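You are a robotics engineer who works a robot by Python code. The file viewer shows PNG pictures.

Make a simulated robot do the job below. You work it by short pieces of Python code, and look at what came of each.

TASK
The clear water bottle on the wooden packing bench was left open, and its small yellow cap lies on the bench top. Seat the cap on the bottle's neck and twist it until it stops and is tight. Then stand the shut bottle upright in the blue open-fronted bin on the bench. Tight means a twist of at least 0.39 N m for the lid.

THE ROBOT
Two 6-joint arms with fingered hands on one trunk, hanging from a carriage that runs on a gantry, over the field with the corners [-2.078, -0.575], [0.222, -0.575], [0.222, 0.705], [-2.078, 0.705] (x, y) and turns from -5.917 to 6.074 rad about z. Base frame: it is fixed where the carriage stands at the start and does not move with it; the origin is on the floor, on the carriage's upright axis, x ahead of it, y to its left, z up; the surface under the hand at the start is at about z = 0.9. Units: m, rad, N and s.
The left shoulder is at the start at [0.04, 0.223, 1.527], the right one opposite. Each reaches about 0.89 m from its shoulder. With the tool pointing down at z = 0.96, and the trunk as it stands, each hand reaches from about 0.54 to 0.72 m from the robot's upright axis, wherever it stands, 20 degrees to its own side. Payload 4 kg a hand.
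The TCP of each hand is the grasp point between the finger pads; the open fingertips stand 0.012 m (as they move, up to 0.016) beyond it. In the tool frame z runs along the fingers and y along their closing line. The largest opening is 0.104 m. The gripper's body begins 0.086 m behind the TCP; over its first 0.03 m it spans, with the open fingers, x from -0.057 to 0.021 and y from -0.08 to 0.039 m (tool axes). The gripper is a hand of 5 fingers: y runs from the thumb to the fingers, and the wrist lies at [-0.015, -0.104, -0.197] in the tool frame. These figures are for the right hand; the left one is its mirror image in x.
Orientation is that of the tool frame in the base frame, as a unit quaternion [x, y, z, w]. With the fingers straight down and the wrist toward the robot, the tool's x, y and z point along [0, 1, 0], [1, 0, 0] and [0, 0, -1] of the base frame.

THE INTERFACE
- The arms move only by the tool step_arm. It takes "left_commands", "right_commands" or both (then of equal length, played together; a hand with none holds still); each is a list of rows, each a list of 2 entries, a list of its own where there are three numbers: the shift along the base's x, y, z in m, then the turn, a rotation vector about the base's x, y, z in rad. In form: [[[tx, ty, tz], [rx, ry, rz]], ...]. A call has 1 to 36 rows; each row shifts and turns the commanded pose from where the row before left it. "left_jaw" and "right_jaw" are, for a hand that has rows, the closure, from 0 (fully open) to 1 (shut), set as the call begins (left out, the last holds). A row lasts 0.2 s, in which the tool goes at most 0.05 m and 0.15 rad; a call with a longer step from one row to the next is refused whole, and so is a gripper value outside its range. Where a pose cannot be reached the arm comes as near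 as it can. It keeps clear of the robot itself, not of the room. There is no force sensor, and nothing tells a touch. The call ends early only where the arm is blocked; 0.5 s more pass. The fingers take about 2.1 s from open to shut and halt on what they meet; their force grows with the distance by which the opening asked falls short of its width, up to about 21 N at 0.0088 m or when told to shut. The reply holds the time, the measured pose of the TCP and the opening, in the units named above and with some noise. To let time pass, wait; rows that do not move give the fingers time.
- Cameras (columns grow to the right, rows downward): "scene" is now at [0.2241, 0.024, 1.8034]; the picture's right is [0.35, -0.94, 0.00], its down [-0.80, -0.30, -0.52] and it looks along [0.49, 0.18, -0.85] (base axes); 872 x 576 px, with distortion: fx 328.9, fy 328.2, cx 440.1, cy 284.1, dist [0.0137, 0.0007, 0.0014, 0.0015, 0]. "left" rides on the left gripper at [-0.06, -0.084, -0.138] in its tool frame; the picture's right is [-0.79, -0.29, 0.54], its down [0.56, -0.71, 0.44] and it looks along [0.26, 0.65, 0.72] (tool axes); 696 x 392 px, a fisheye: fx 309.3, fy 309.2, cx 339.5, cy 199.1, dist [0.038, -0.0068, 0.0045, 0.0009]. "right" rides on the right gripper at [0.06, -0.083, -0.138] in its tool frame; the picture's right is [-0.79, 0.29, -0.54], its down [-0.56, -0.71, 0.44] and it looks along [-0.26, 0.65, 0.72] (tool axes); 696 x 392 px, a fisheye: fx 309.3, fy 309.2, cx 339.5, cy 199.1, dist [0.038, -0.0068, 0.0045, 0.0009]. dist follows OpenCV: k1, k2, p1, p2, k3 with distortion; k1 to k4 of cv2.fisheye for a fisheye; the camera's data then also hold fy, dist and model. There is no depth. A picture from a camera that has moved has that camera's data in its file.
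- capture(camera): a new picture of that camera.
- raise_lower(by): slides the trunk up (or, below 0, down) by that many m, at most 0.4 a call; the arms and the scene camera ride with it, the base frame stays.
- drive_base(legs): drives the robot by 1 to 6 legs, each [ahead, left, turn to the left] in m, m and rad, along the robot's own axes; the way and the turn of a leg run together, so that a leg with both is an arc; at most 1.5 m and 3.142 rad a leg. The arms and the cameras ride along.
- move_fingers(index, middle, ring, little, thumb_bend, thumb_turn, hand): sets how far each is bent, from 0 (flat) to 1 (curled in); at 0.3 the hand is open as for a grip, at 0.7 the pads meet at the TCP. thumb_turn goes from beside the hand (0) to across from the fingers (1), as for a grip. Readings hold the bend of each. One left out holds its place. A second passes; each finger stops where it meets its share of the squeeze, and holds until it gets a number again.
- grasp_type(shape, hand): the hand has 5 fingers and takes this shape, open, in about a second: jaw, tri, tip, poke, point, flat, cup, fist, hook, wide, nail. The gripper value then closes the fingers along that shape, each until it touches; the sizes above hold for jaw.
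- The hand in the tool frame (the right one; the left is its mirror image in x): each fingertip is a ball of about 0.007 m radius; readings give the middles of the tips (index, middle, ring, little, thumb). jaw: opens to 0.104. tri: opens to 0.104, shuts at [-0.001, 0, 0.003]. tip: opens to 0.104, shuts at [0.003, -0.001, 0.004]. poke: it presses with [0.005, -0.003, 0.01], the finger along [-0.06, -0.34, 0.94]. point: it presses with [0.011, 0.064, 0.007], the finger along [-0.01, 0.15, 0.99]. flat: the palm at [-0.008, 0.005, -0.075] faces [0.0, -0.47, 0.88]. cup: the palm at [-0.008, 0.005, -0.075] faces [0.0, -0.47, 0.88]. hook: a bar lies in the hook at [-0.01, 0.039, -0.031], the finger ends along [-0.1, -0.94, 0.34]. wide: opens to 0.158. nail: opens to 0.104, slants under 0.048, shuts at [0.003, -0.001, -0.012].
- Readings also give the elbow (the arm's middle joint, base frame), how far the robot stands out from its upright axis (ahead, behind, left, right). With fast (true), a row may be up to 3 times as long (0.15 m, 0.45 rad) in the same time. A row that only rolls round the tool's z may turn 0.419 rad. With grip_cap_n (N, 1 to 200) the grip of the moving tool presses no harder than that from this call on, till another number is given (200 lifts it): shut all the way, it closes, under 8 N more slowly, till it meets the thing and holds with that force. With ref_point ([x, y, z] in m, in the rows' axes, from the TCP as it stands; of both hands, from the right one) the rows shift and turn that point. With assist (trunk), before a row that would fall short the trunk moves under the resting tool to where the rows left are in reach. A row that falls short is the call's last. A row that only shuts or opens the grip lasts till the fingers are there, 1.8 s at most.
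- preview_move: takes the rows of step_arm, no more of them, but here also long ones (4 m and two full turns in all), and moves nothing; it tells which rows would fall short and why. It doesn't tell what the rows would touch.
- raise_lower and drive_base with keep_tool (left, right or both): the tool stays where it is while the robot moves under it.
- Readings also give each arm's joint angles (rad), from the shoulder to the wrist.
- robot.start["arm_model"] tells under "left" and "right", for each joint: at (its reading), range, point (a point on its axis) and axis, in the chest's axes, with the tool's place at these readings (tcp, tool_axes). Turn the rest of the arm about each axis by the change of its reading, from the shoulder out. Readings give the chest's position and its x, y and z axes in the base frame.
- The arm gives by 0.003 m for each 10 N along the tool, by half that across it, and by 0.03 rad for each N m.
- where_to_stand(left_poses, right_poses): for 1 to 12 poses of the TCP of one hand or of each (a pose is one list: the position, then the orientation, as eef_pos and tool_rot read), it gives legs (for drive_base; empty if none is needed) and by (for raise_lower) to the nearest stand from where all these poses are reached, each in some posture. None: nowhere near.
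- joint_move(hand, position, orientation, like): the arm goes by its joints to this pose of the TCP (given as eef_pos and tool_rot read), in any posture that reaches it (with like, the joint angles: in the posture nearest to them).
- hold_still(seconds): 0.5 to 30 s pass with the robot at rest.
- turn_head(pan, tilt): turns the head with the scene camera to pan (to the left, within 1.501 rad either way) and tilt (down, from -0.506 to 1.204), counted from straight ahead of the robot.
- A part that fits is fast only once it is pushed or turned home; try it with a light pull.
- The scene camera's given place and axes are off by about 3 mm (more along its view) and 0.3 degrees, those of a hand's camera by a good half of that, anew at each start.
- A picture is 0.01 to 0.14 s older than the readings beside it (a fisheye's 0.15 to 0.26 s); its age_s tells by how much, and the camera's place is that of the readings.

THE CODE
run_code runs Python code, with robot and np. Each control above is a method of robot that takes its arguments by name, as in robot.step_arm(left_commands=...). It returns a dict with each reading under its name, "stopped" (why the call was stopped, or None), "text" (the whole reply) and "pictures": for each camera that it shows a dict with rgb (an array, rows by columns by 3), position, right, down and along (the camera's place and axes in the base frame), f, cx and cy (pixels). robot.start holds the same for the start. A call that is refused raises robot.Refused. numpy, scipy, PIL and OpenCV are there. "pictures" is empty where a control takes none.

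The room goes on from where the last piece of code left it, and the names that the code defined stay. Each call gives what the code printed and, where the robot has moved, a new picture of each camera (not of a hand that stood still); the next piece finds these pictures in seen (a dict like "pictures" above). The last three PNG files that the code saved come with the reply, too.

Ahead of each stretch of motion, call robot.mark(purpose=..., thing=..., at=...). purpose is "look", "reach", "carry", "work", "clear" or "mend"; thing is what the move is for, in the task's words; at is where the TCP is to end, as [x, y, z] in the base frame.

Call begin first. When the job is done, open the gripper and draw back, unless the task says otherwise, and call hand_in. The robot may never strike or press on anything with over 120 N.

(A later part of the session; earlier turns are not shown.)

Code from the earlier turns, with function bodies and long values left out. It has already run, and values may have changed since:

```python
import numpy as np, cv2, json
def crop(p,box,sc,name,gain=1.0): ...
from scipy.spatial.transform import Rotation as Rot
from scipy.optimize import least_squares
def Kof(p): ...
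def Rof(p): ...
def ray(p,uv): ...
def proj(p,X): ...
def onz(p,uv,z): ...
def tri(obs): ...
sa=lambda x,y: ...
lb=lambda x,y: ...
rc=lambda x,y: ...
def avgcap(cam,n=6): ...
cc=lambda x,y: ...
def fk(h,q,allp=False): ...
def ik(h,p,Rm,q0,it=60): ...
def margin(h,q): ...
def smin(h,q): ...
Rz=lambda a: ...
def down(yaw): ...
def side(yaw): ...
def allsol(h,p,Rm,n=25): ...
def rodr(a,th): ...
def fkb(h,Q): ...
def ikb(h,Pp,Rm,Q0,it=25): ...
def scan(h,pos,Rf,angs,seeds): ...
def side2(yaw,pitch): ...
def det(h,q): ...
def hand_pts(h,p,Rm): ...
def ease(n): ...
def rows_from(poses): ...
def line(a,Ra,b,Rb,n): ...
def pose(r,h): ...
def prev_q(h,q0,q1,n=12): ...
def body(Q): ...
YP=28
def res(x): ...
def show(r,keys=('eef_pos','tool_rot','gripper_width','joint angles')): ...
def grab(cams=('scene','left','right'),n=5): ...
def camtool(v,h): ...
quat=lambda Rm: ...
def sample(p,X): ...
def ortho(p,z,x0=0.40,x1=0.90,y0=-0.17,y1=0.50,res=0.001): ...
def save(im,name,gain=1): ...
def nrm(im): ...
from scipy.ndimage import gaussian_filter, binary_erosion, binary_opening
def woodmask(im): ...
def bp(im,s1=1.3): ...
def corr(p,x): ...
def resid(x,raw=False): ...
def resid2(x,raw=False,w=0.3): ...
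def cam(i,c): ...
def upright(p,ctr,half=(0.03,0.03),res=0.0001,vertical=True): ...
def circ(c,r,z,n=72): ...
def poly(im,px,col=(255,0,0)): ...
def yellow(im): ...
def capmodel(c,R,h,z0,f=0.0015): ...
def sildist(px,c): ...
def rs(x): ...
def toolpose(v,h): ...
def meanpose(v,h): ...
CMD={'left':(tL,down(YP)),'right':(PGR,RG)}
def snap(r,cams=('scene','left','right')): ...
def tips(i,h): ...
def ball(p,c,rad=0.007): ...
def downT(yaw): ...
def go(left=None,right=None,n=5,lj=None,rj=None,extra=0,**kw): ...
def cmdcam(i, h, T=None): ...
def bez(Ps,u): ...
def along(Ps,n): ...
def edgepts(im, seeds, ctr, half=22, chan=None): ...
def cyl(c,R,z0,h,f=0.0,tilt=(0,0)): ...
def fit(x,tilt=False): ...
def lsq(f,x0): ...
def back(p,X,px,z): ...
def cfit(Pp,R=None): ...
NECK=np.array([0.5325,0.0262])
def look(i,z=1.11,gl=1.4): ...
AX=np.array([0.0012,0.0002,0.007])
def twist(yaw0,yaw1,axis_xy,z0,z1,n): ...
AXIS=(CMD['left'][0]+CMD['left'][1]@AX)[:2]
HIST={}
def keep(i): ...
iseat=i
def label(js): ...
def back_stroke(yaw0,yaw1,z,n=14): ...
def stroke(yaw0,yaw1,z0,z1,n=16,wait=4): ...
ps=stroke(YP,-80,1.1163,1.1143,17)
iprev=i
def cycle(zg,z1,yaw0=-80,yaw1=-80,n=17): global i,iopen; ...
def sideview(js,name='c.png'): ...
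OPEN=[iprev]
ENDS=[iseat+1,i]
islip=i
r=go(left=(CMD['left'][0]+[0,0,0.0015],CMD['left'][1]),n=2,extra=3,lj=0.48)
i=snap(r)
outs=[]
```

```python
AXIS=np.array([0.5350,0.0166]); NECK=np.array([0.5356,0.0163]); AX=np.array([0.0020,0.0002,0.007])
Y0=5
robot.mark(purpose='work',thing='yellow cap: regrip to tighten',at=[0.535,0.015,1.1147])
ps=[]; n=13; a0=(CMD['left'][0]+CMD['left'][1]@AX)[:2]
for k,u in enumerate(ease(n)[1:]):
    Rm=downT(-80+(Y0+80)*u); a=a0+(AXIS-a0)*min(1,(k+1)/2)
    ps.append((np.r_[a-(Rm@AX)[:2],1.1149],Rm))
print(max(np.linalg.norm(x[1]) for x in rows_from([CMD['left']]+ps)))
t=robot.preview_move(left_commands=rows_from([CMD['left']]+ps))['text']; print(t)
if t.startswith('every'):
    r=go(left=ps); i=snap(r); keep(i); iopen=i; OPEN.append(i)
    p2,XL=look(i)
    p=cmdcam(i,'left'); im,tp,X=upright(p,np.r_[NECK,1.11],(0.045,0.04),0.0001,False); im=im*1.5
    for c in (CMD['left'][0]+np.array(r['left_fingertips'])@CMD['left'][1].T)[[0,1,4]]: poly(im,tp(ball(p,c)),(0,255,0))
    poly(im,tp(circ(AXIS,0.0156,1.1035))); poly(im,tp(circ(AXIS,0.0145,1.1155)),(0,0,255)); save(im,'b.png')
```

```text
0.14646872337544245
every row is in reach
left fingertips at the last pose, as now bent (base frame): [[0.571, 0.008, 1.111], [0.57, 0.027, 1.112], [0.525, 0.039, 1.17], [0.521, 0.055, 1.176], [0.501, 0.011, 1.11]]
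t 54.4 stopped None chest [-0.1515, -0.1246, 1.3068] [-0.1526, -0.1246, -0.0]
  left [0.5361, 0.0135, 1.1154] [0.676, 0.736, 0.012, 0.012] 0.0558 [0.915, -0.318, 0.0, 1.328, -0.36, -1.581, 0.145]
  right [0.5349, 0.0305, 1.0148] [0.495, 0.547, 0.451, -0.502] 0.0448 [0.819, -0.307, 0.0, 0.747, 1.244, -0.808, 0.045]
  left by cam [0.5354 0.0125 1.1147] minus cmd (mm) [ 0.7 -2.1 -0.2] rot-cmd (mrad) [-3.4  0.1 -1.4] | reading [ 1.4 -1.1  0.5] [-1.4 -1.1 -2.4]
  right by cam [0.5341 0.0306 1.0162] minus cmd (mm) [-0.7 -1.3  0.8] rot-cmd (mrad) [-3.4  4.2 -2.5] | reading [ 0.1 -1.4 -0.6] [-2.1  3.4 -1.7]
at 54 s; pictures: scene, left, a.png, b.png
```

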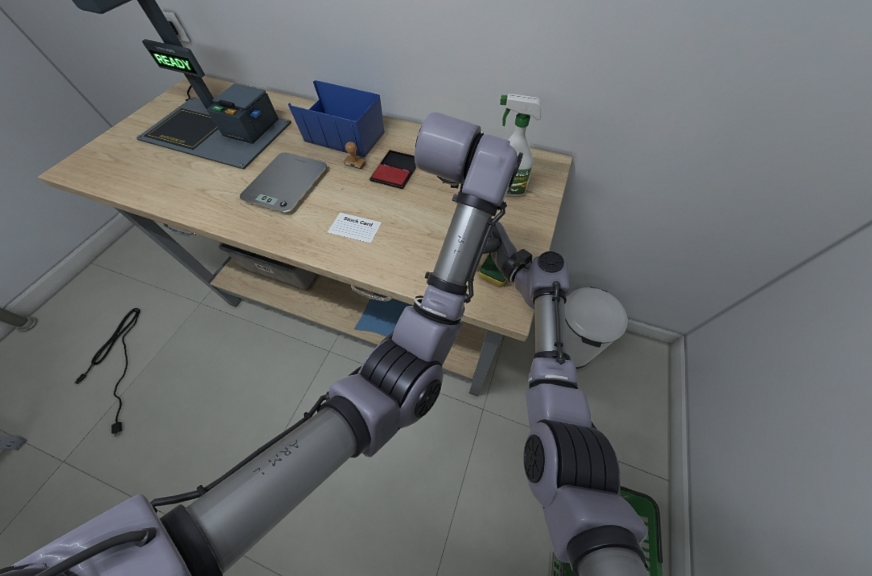

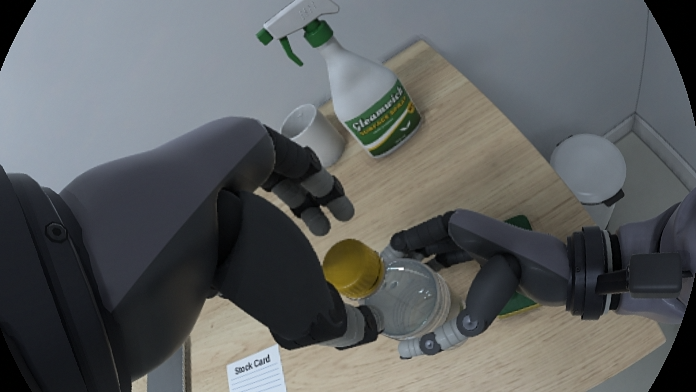

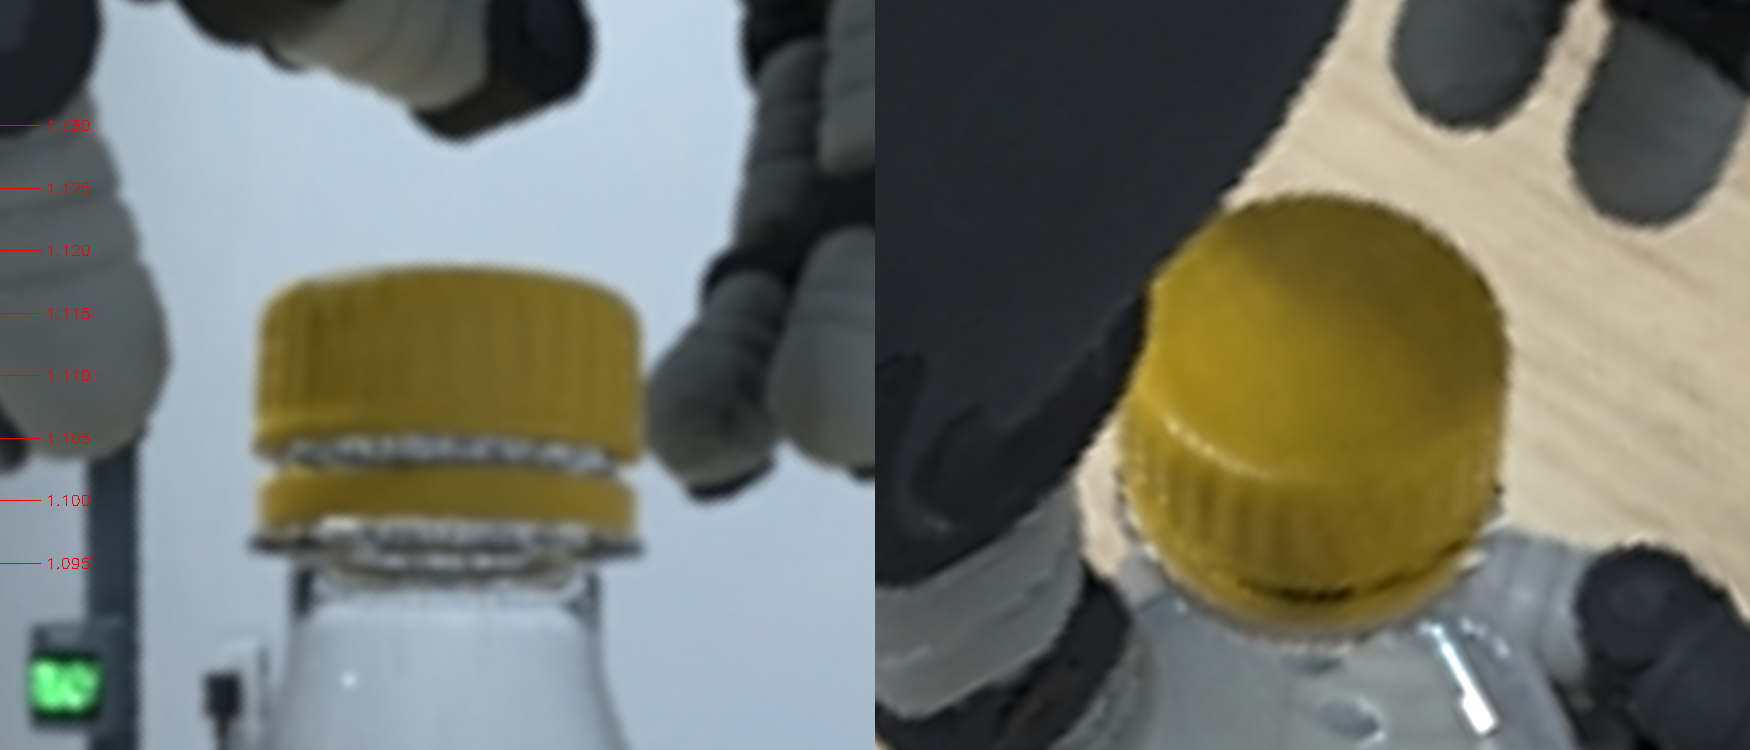

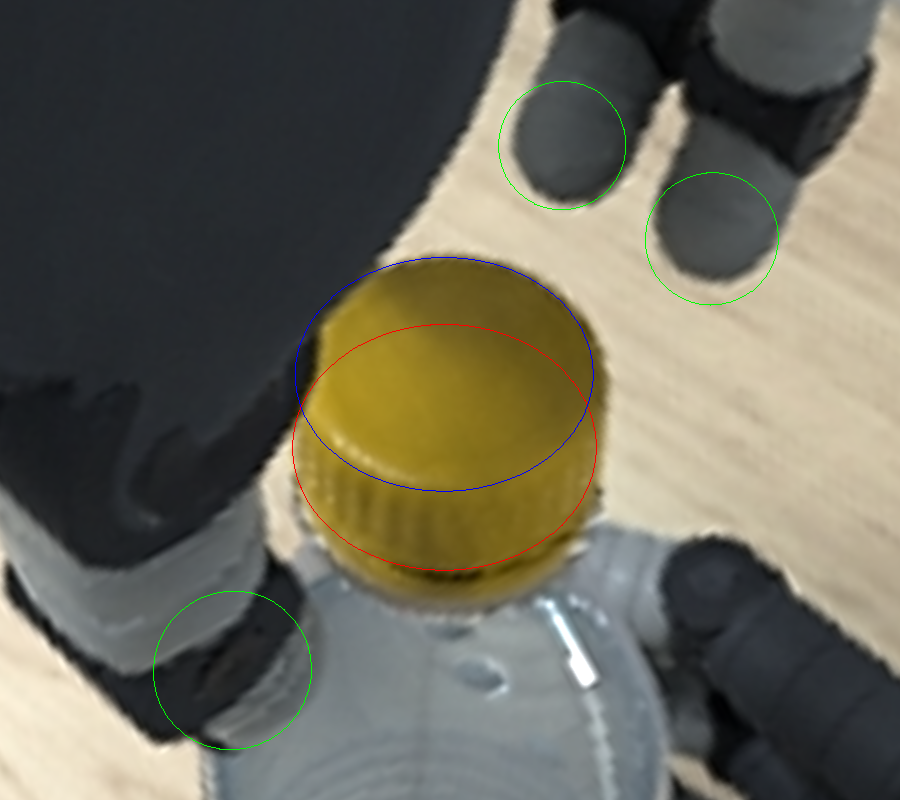

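```python
def relpose_plane(p0,p1,box=(0.42,0.95,-0.17,0.35),z=0.901,W=22,Sr=12):
    # how the true pose of p1 differs from its stated one, taking p0 as right; from wood grain on the bench
    o0,X=ortho(p0,z,*box); o1,_=ortho(p1,z,*box)
    def mk(im):
        f=cv2.GaussianBlur(im,(0,0),2); r_,g_,b_=f[...,0],f[...,1],f[...,2]
        return binary_erosion((r_>50)&(r_/np.maximum(b_,1)>1.10)&(r_/np.maximum(b_,1)<1.65)&(g_/np.maximum(r_,1)>0.78)&(g_/np.maximum(r_,1)<1.0),iterations=5)
    m0,m1=mk(o0),mk(o1); f0,f1=bp(np.maximum(o0,0),1.0),bp(np.maximum(o1,0),1.0); A=[];D=[];Ls=[]
    for a in range(W+Sr,X.shape[0]-W-Sr,14):
        for b in range(W+Sr,X.shape[1]-W-Sr,14):
            if not(m0[a-W:a+W,b-W:b+W].all() and m1[a-W-2:a+W+2,b-W-2:b+W+2].all()): continue
            c=cv2.matchTemplate(f1[a-W-Sr:a+W+Sr,b-W-Sr:b+W+Sr],f0[a-W:a+W,b-W:b+W],cv2.TM_CCOEFF_NORMED); u,w=np.unravel_index(c.argmax(),c.shape)
            if c.max()<0.8 or min(u,w)<1 or max(u,w)>2*Sr-1: continue
            gq=np.array([c[u+1,w]-c[u-1,w],c[u,w+1]-c[u,w-1]])/2; h01=(c[u+1,w+1]+c[u-1,w-1]-c[u+1,w-1]-c[u-1,w+1])/4
            H=np.array([[c[u+1,w]+c[u-1,w]-2*c[u,w],h01],[h01,c[u,w+1]+c[u,w-1]-2*c[u,w]]])
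            if np.linalg.eigvalsh(-H).min()<=0.003: continue
            d=np.array([u-Sr,w-Sr])-np.linalg.solve(H,gq)
            A.append(X[a,b]); D.append(X[a,b]-0.001*np.r_[d,0]-p1['position']); Ls.append(np.linalg.cholesky(-H/max(1-c.max(),0.03)).T)
    A,D,Ls=map(np.array,(A,D,Ls))
    def f(x):
        c=p1['position']+x[:3]/1000; d=Rot.from_rotvec(x[3:]/1000).apply(D); Y=c+d*((z-c[2])/d[:,2])[:,None]
        return np.r_[np.einsum('nij,nj->ni',Ls,(Y-A)[:,:2]*1000).ravel(),x/100]
    so=least_squares(f,np.zeros(6),loss='soft_l1',f_scale=0.3); return so.x,len(A)
def relpose_far(p0,p1):
    g0,g1=[cv2.cvtColor(np.clip(p['rgb'],0,255).astype(np.uint8),cv2.COLOR_RGB2GRAY) for p in(p0,p1)]
    m=np.zeros_like(g0); cv2.fillPoly(m,[np.array([[385,5],[620,5],[640,140],[520,135],[470,110],[385,112]]),np.array([[135,195],[165,195],[215,225],[250,295],[290,300],[290,370],[150,370]]),np.array([[275,125],[340,125],[340,165],[285,160]])],255)
    q0=cv2.goodFeaturesToTrack(g0,200,0.01,5,mask=m); q1,st,_=cv2.calcOpticalFlowPyrLK(g0,g1,q0,None,winSize=(15,15),maxLevel=2,criteria=(3,50,0.001))
    q0,q1=q0[st[:,0]>0,0],q1[st[:,0]>0,0]; d0=ray(p0,q0); d1=ray(p1,q1)
    right=q0[:,0]>380; dep=np.where(right,0.45,np.where(q0[:,1]>270,np.clip(0.187/np.maximum(-d0[:,2],0.1),0.3,1.1),0.95)); Xw=p0['position']+d0*dep[:,None]
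    def f(x):
        d=Xw-(p1['position']+x[:3]/1000); d/=np.linalg.norm(d,axis=1)[:,None]
        return np.r_[(Rot.from_rotvec(x[3:]/1000).apply(d1)-d).ravel()*310,x[:3]/10]
    so=least_squares(f,np.zeros(6),loss='cauchy',f_scale=0.15); return so.x,len(q0)
def lag(j0,j1):
    a=relpose_plane(cmdcam(j0,'left',HIST[j0]['left']),cmdcam(j1,'left',HIST[j1]['left']))
    b=relpose_far(cmdcam(j0,'right',HIST[j0]['right']),cmdcam(j1,'right',HIST[j1]['right']))
    print('views',j0,j1,'left cam mm/mrad',a[0].round(1),a[1],'| right',b[0].round(1),b[1])
robot.mark(purpose='work',thing='yellow cap: tighten',at=[0.535,0.015,1.1145])
r=go(lj=1.0,n=5); print(r['left_fingertips']); i=snap(r); keep(i); iref=i
lag(iopen,iref)
YAW=Y0
def turn(d,z=1.1145,n=3):
    global YAW,i,r
    r=go(left=twist(YAW,YAW-d,AXIS,CMD['left'][0][2],z,n)); YAW-=d
    print(r['left_fingertips'],r['right_fingertips']); i=snap(r); keep(i); lag(iref,i)
turn(8)
p2,XL=look(i); label([iopen,iref,i])
```

```text
t 57.1 stopped None chest [-0.1515, -0.1246, 1.3068] [-0.1526, -0.1246, -0.0]
  left [0.5361, 0.0137, 1.1155] [0.677, 0.736, 0.012, 0.012] 0.0225 [0.915, -0.316, 0.0, 1.33, -0.358, -1.581, 0.141]
  right [0.5349, 0.0306, 1.015] [0.495, 0.546, 0.451, -0.503] 0.0448 [0.819, -0.307, 0.0, 0.747, 1.246, -0.808, 0.045]
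[[-0.0067, 0.0171, 0.0042], [0.0098, 0.0166, 0.0045], [0.0271, -0.0057, -0.0627], [0.0417, -0.0085, -0.0673], [0.0008, -0.0229, 0.0027]]
  left by cam [0.5355 0.0127 1.1147] minus cmd (mm) [ 0.7 -1.9 -0.2] rot-cmd (mrad) [-2.5  0.3 -3.4] | reading [ 1.4 -0.9  0.6] [-1.3 -1.  -3.8]
  right by cam [0.534  0.0307 1.0163] minus cmd (mm) [-0.8 -1.2  0.9] rot-cmd (mrad) [-3.2  4.4 -1.6] | reading [ 0.1 -1.3 -0.4] [-0.2  5.5 -1.8]
views 17 18 left cam mm/mrad [ 0.7 -0.2 -0.   0.6  1.6  7.1] 125 | right [ 0.8  0.9  0.5 -0.2  1.5  0.2] 151
t 58.2 stopped None chest [-0.1514, -0.1246, 1.3067] [-0.1526, -0.1246, -0.0]
  left [0.5364, 0.0136, 1.1155] [0.724, 0.689, 0.01, 0.013] 0.0225 [0.916, -0.288, 0.0, 1.353, -0.25, -1.597, 0.028]
  right [0.5354, 0.0319, 1.0147] [0.495, 0.546, 0.452, -0.502] 0.0454 [0.817, -0.307, 0.0, 0.747, 1.246, -0.808, 0.044]
[[-0.0067, 0.0171, 0.0042], [0.01, 0.0146, 0.0045], [0.0274, -0.0051, -0.0652], [0.0429, -0.0082, -0.0715], [0.0, -0.0228, 0.0029]] [[0.0079, 0.0264, 0.0031], [-0.0102, 0.0271, 0.0023], [-0.028, 0.0286, -0.0001], [-0.0478, 0.0306, -0.0123], [-0.0004, -0.0357, 0.0028]]
  left by cam [0.5353 0.0144 1.1144] minus cmd (mm) [ 0.8 -0.2 -0.1] rot-cmd (mrad) [ 0.4 -0.1  5.2] | reading [ 1.9 -1.   1. ] [-3.4  0.5  2.8]
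  right by cam [0.5343 0.0306 1.0163] minus cmd (mm) [-0.5 -1.3  0.9] rot-cmd (mrad) [-3.   3.3 -3.3] | reading [ 0.6 -0.  -0.7] [-0.1  3.4 -3.7]
views 18 19 left cam mm/mrad [ 1.  -1.7  0.2  2.7 -0.5 11.9] 97 | right [-0.4 -0.4 -0.3  0.2 -1.5 -0.9] 149
at 58 s; pictures: scene, left, a.png, b.png
```

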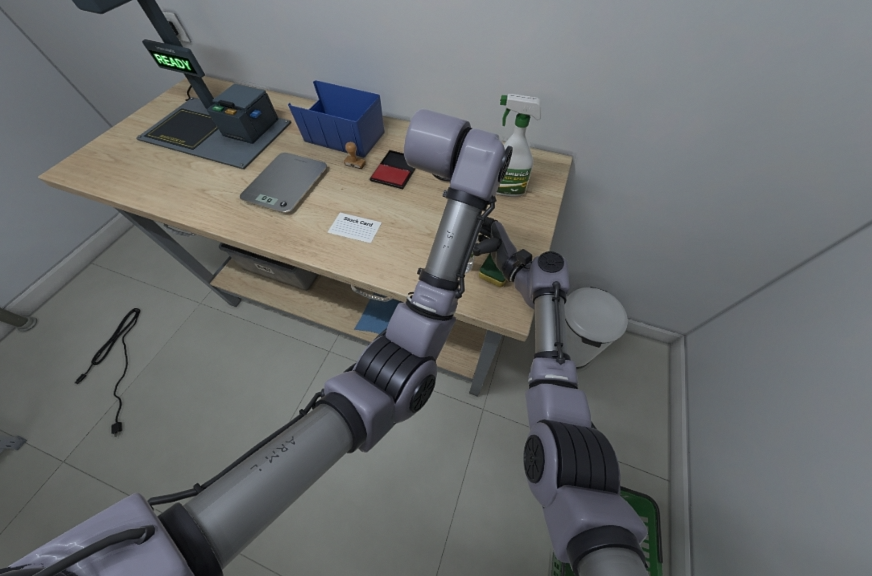

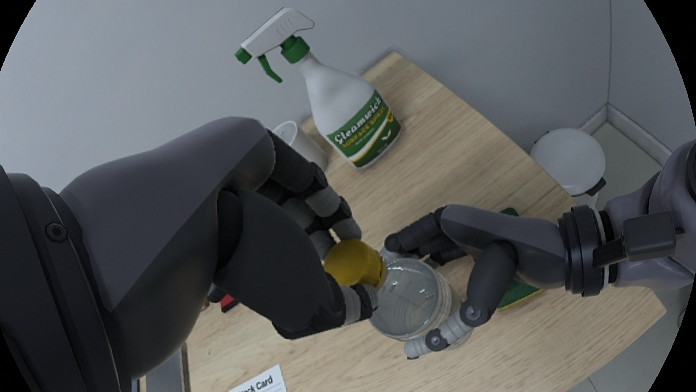

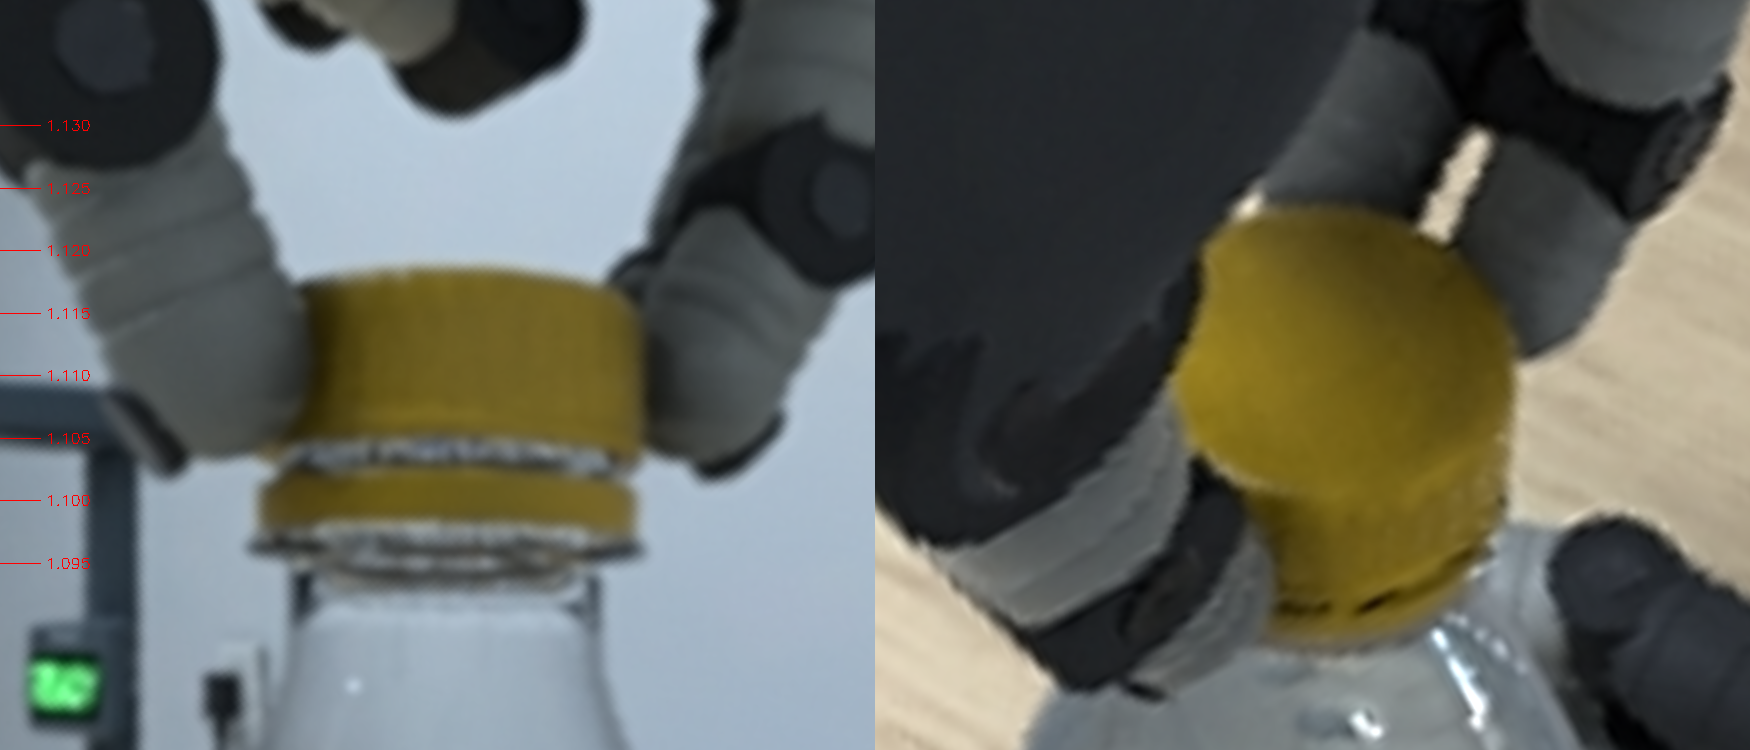

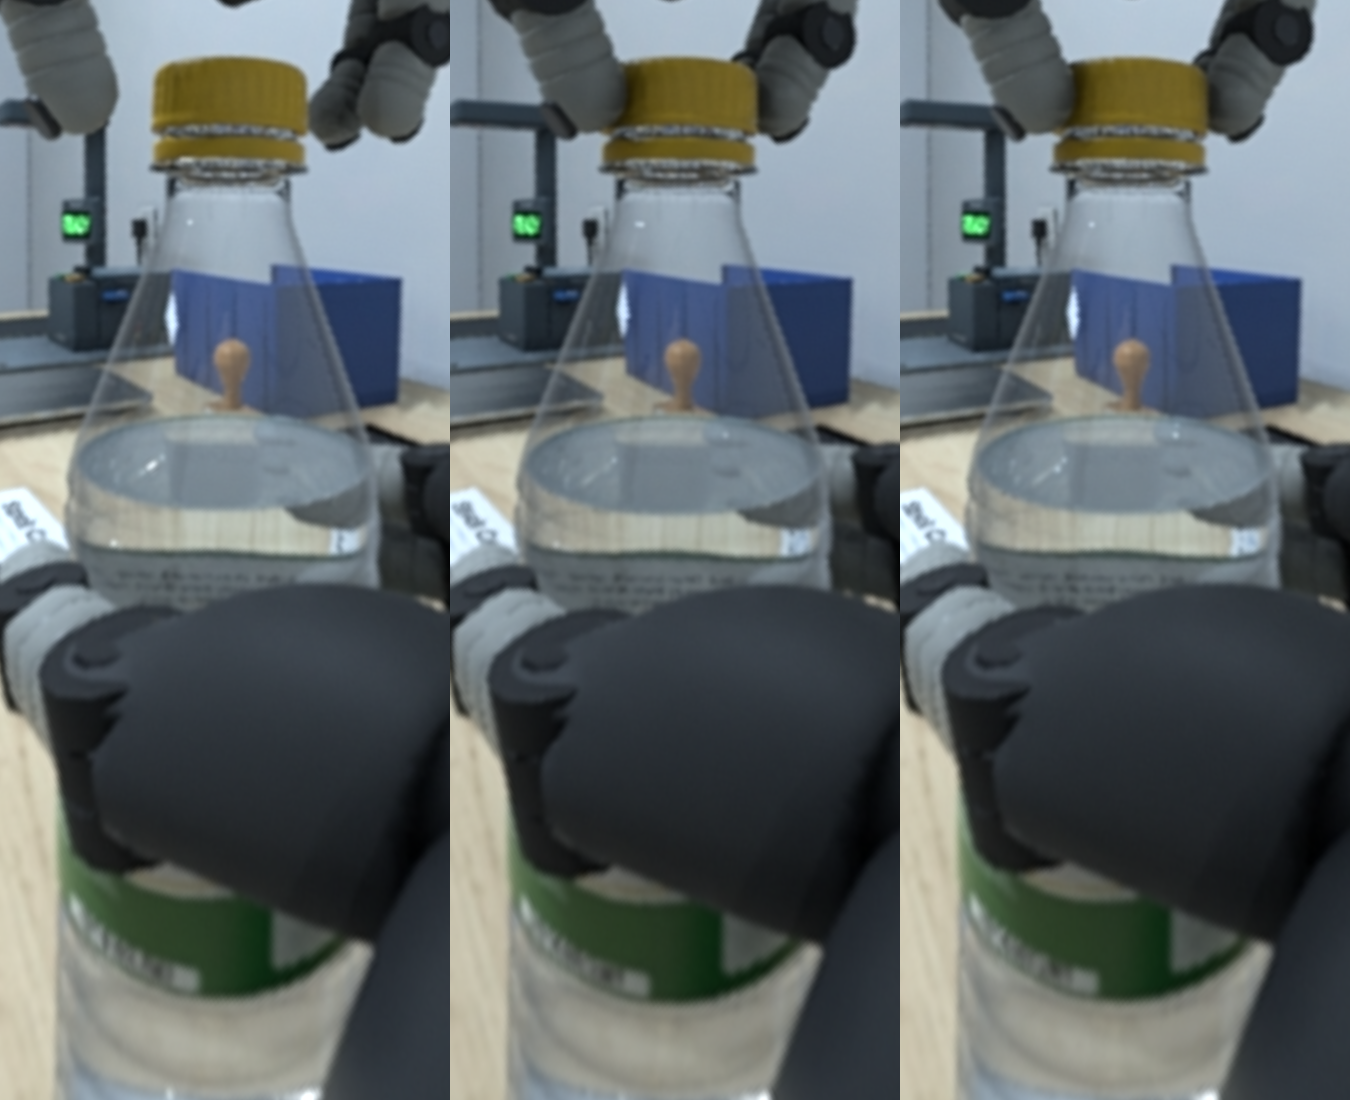

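```python
r=robot.hold_still(seconds=0.5); show(r); i=snap(r); keep(i); lag(iref,i); ia1=i
def turn(d,z=1.1145,n=3):
    global YAW,i,r
    r=go(left=twist(YAW,YAW-d,AXIS,CMD['left'][0][2],z,n),extra=2); YAW-=d
    print(r['left_fingertips'],r['right_fingertips']); i=snap(r); keep(i); lag(iref,i)
turn(8); lag(ia1,i)
p2,XL=look(i); label([iref,ia1,i])
def unwrap(j,h,c,R,z0,z1,a0=-70,a1=70):
    p=cmdcam(j,h,HIST[j][h]); base=np.arctan2(*(p['position'][:2]-c)[::-1]) if h=='right' else np.arctan2(*(p['position'][:2]-c)[::-1])
    a=base+np.radians(np.arange(a0,a1,0.1)); z=np.arange(z1,z0,-0.0001)
    X=np.stack(np.broadcast_arrays(c[0]+R*np.cos(a)[None],c[1]+R*np.sin(a)[None],z[:,None]),-1); return sample(p,X)
def knurl(js):
    out=[]
    for j in js:
        u=unwrap(j,'right',NECK+[0.0006,-0.0003],0.0154,1.105,1.114).mean(2); u=u-gaussian_filter(u,(0,50)); out.append(np.repeat((128+u*18)[...,None],3,2)); out.append(np.zeros((6,u.shape[1],3)))
    save(np.concatenate(out,0),'c.png')
knurl([iopen,iref,iref+1,ia1,i])
```

```text
t 58.7 stopped None chest [-0.1514, -0.1246, 1.3067] [-0.1526, -0.1246, -0.0]
  left [0.5364, 0.0136, 1.1155] [0.724, 0.69, 0.01, 0.013] 0.0198 [0.916, -0.288, 0.0, 1.353, -0.25, -1.597, 0.03]
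  right [0.5354, 0.0321, 1.0146] [0.495, 0.547, 0.452, -0.501] 0.0453 [0.819, -0.307, 0.0, 0.747, 1.244, -0.806, 0.044]
  left by cam [0.5353 0.0143 1.1144] minus cmd (mm) [ 0.8 -0.3 -0.1] rot-cmd (mrad) [-0.3 -0.   6.8] | reading [ 1.9 -1.   1. ] [-3.4  0.6  4.2]
  right by cam [0.5342 0.0308 1.0163] minus cmd (mm) [-0.5 -1.1  0.9] rot-cmd (mrad) [-3.9  2.7 -3.2] | reading [ 0.6  0.2 -0.8] [-2.   1.3 -3.6]
views 18 20 left cam mm/mrad [ 1.  -1.6  0.1  2.  -0.5 10.8] 97 | right [-0.1  0.1 -0.  -1.3 -2.  -1.3] 149
t 60.2 stopped None chest [-0.1513, -0.1245, 1.3067] [-0.1526, -0.1246, -0.0]
  left [0.5359, 0.014, 1.1153] [0.768, 0.64, 0.008, 0.014] 0.0201 [0.922, -0.255, 0.0, 1.367, -0.133, -1.621, -0.08]
  right [0.5361, 0.0327, 1.0154] [0.496, 0.546, 0.454, -0.5] 0.0453 [0.813, -0.309, 0.0, 0.752, 1.241, -0.803, 0.044]
[[-0.0072, 0.0176, 0.004], [0.0106, 0.0148, 0.0023], [0.0269, -0.0041, -0.065], [0.0436, -0.0073, -0.0715], [-0.0009, -0.022, 0.0026]] [[0.0084, 0.0248, 0.0042], [-0.0102, 0.0271, 0.0023], [-0.028, 0.0286, -0.0001], [-0.0478, 0.0306, -0.0123], [-0.0004, -0.0357, 0.0028]]
  left by cam [0.5354 0.0138 1.1142] minus cmd (mm) [ 1.2 -0.9 -0.3] rot-cmd (mrad) [-3.1  2.9 12. ] | reading [ 1.7 -0.7  0.8] [-5.3  2.3 10.6]
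  right by cam [0.535  0.0321 1.0154] minus cmd (mm) [0.2 0.1 0. ] rot-cmd (mrad) [-3.5 -1.  -6.1] | reading [1.3 0.8 0. ] [-0.9  0.1 -8.6]
views 18 21 left cam mm/mrad [ 1.2 -1.3  0.3  0.8  2.6 15.7] 81 | right [-0.8  0.9  0.1 -1.6 -3.5 -5.4] 149
views 20 21 left cam mm/mrad [ 0.4  0.3  0.3 -1.   3.3  5. ] 87 | right [-0.8  0.7 -0.  -0.2 -1.9 -4.1] 154
at 60 s; pictures: scene, left, a.png, b.png, c.png
```

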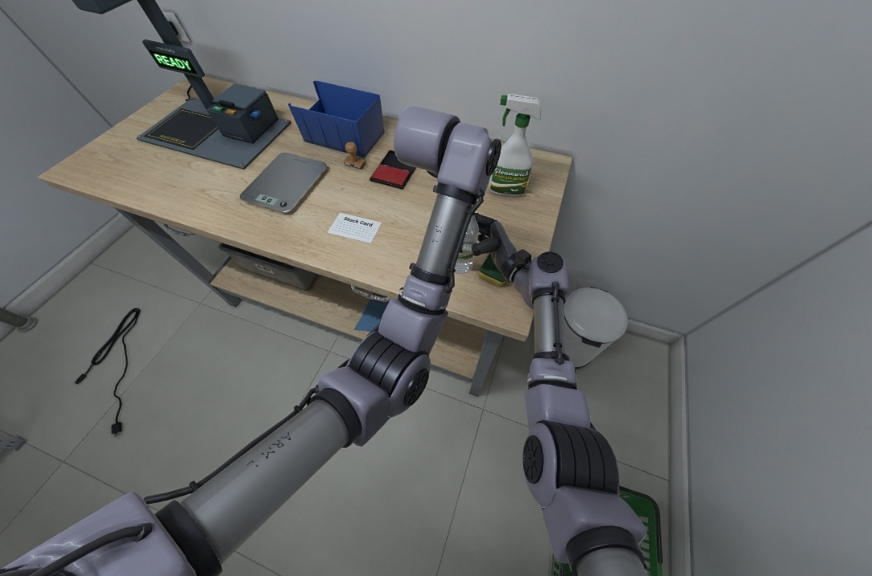

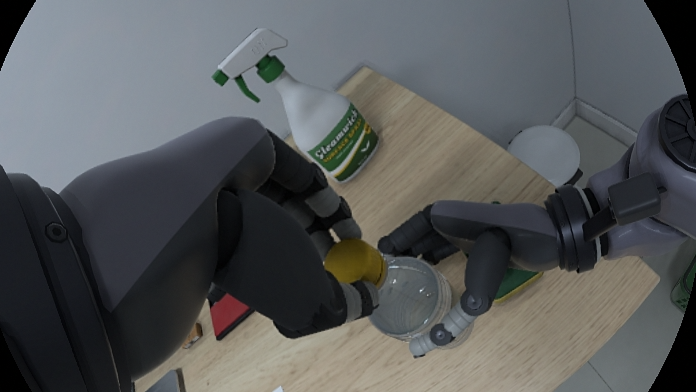

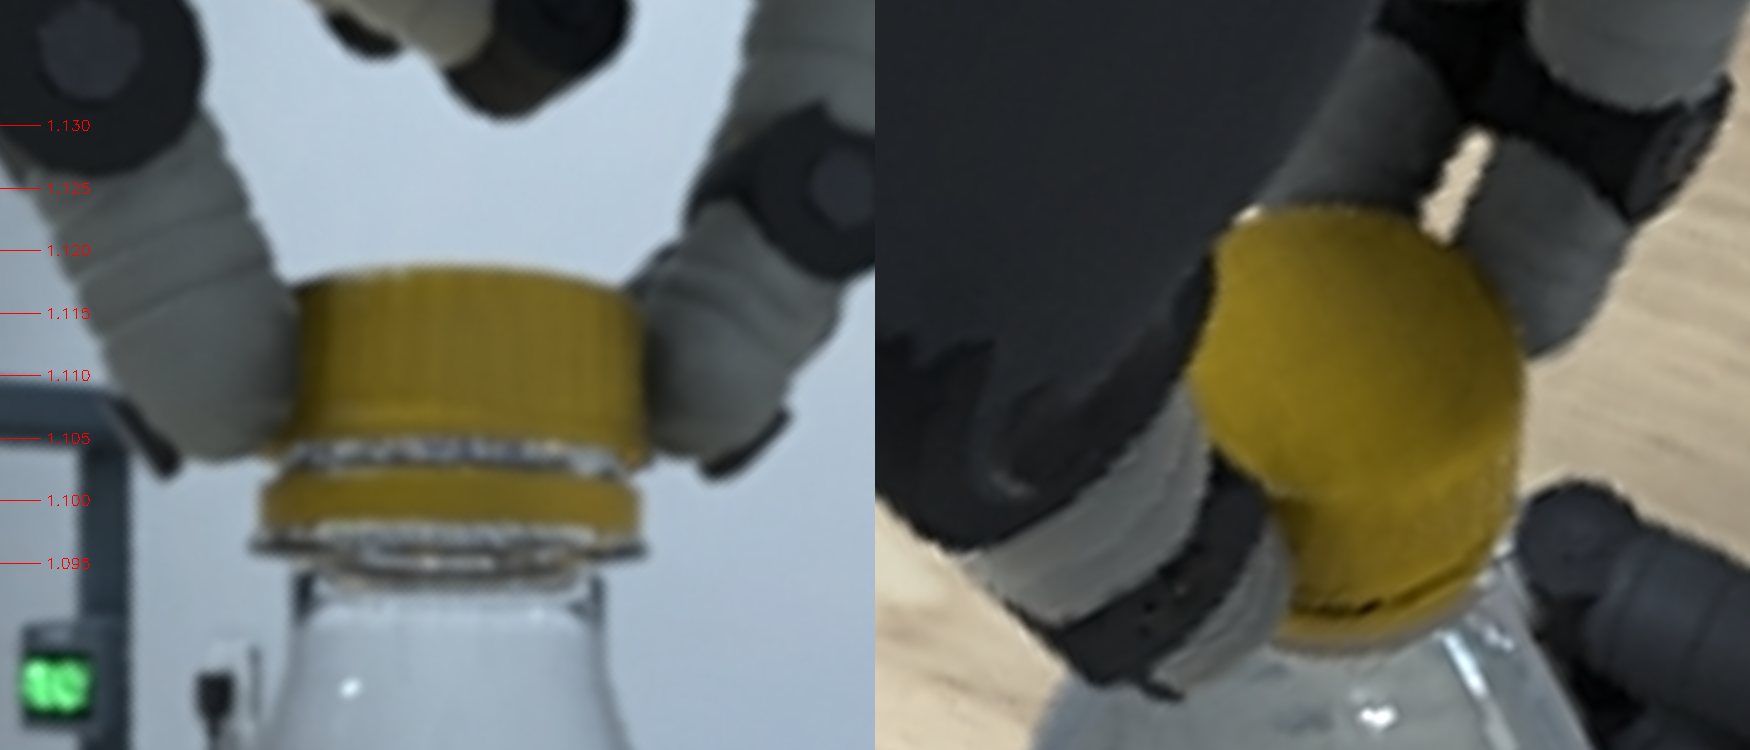

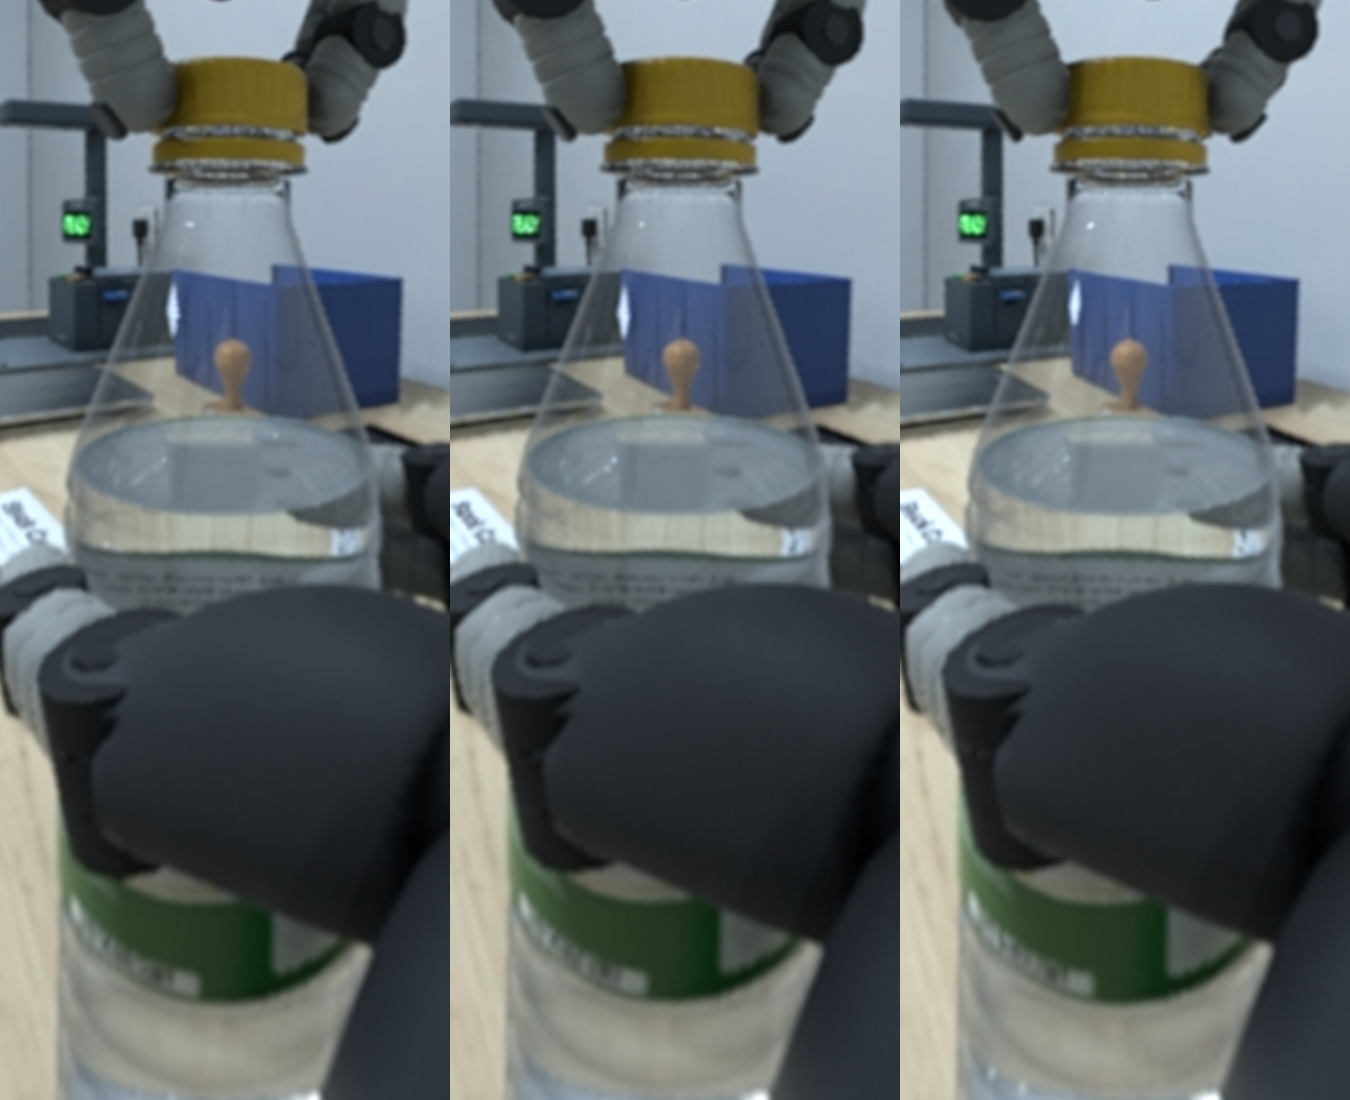

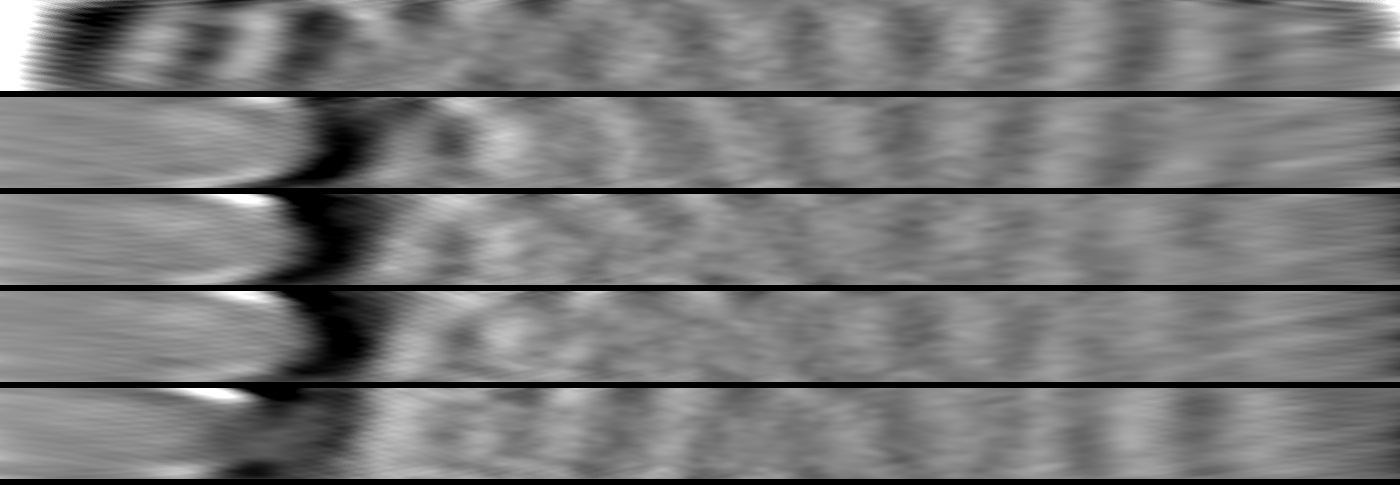

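```python
ia2=i
turn(7); lag(ia2,i)
p2,XL=look(i); label([iref,ia2,i])
knurl([iopen,iref,ia1,ia2,i])
```

```text
t 61.7 stopped None chest [-0.1513, -0.1244, 1.3067] [-0.1526, -0.1246, -0.0]
  left [0.5354, 0.0134, 1.1139] [0.806, 0.591, 0.009, 0.016] 0.02 [0.929, -0.227, 0.0, 1.372, -0.026, -1.639, -0.18]
  right [0.5346, 0.0338, 1.0148] [0.495, 0.546, 0.455, -0.5] 0.0388 [0.813, -0.312, 0.0, 0.752, 1.244, -0.799, 0.038]
[[-0.0072, 0.0176, 0.004], [0.01, 0.0145, 0.0046], [0.0269, -0.0041, -0.065], [0.0436, -0.0073, -0.0715], [0.0017, -0.0216, 0.0037]] [[0.0069, 0.0219, 0.0026], [-0.0102, 0.0229, 0.0028], [-0.0275, 0.0254, 0.0006], [-0.0478, 0.0306, -0.0123], [0.0013, -0.0308, 0.002]]
  left by cam [0.5355 0.0134 1.1132] minus cmd (mm) [ 1.5 -1.4 -1.3] rot-cmd (mrad) [-3.8 -0.6  9.6] | reading [ 1.4 -1.4 -0.6] [-5.3 -2.   8.7]
  right by cam [0.5332 0.0331 1.0155] minus cmd (mm) [-1.6  1.2  0.1] rot-cmd (mrad) [-0.2 -1.1 -6.2] | reading [-0.2  1.9 -0.6] [ 1.2 -1.7 -8.5]
views 18 22 left cam mm/mrad [ 0.7 -3.   0.1  2.1 -1.8 14. ] 72 | right [-1.7  2.9 -1.1  1.4 -6.1 -5.6] 149
views 21 22 left cam mm/mrad [-0.4 -1.5 -0.4  0.8 -4.4 -1.6] 80 | right [-0.9  2.2 -0.5  2.6 -1.3 -0.6] 152
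at 62 s; pictures: scene, right, left, a.png, b.png, c.png
```

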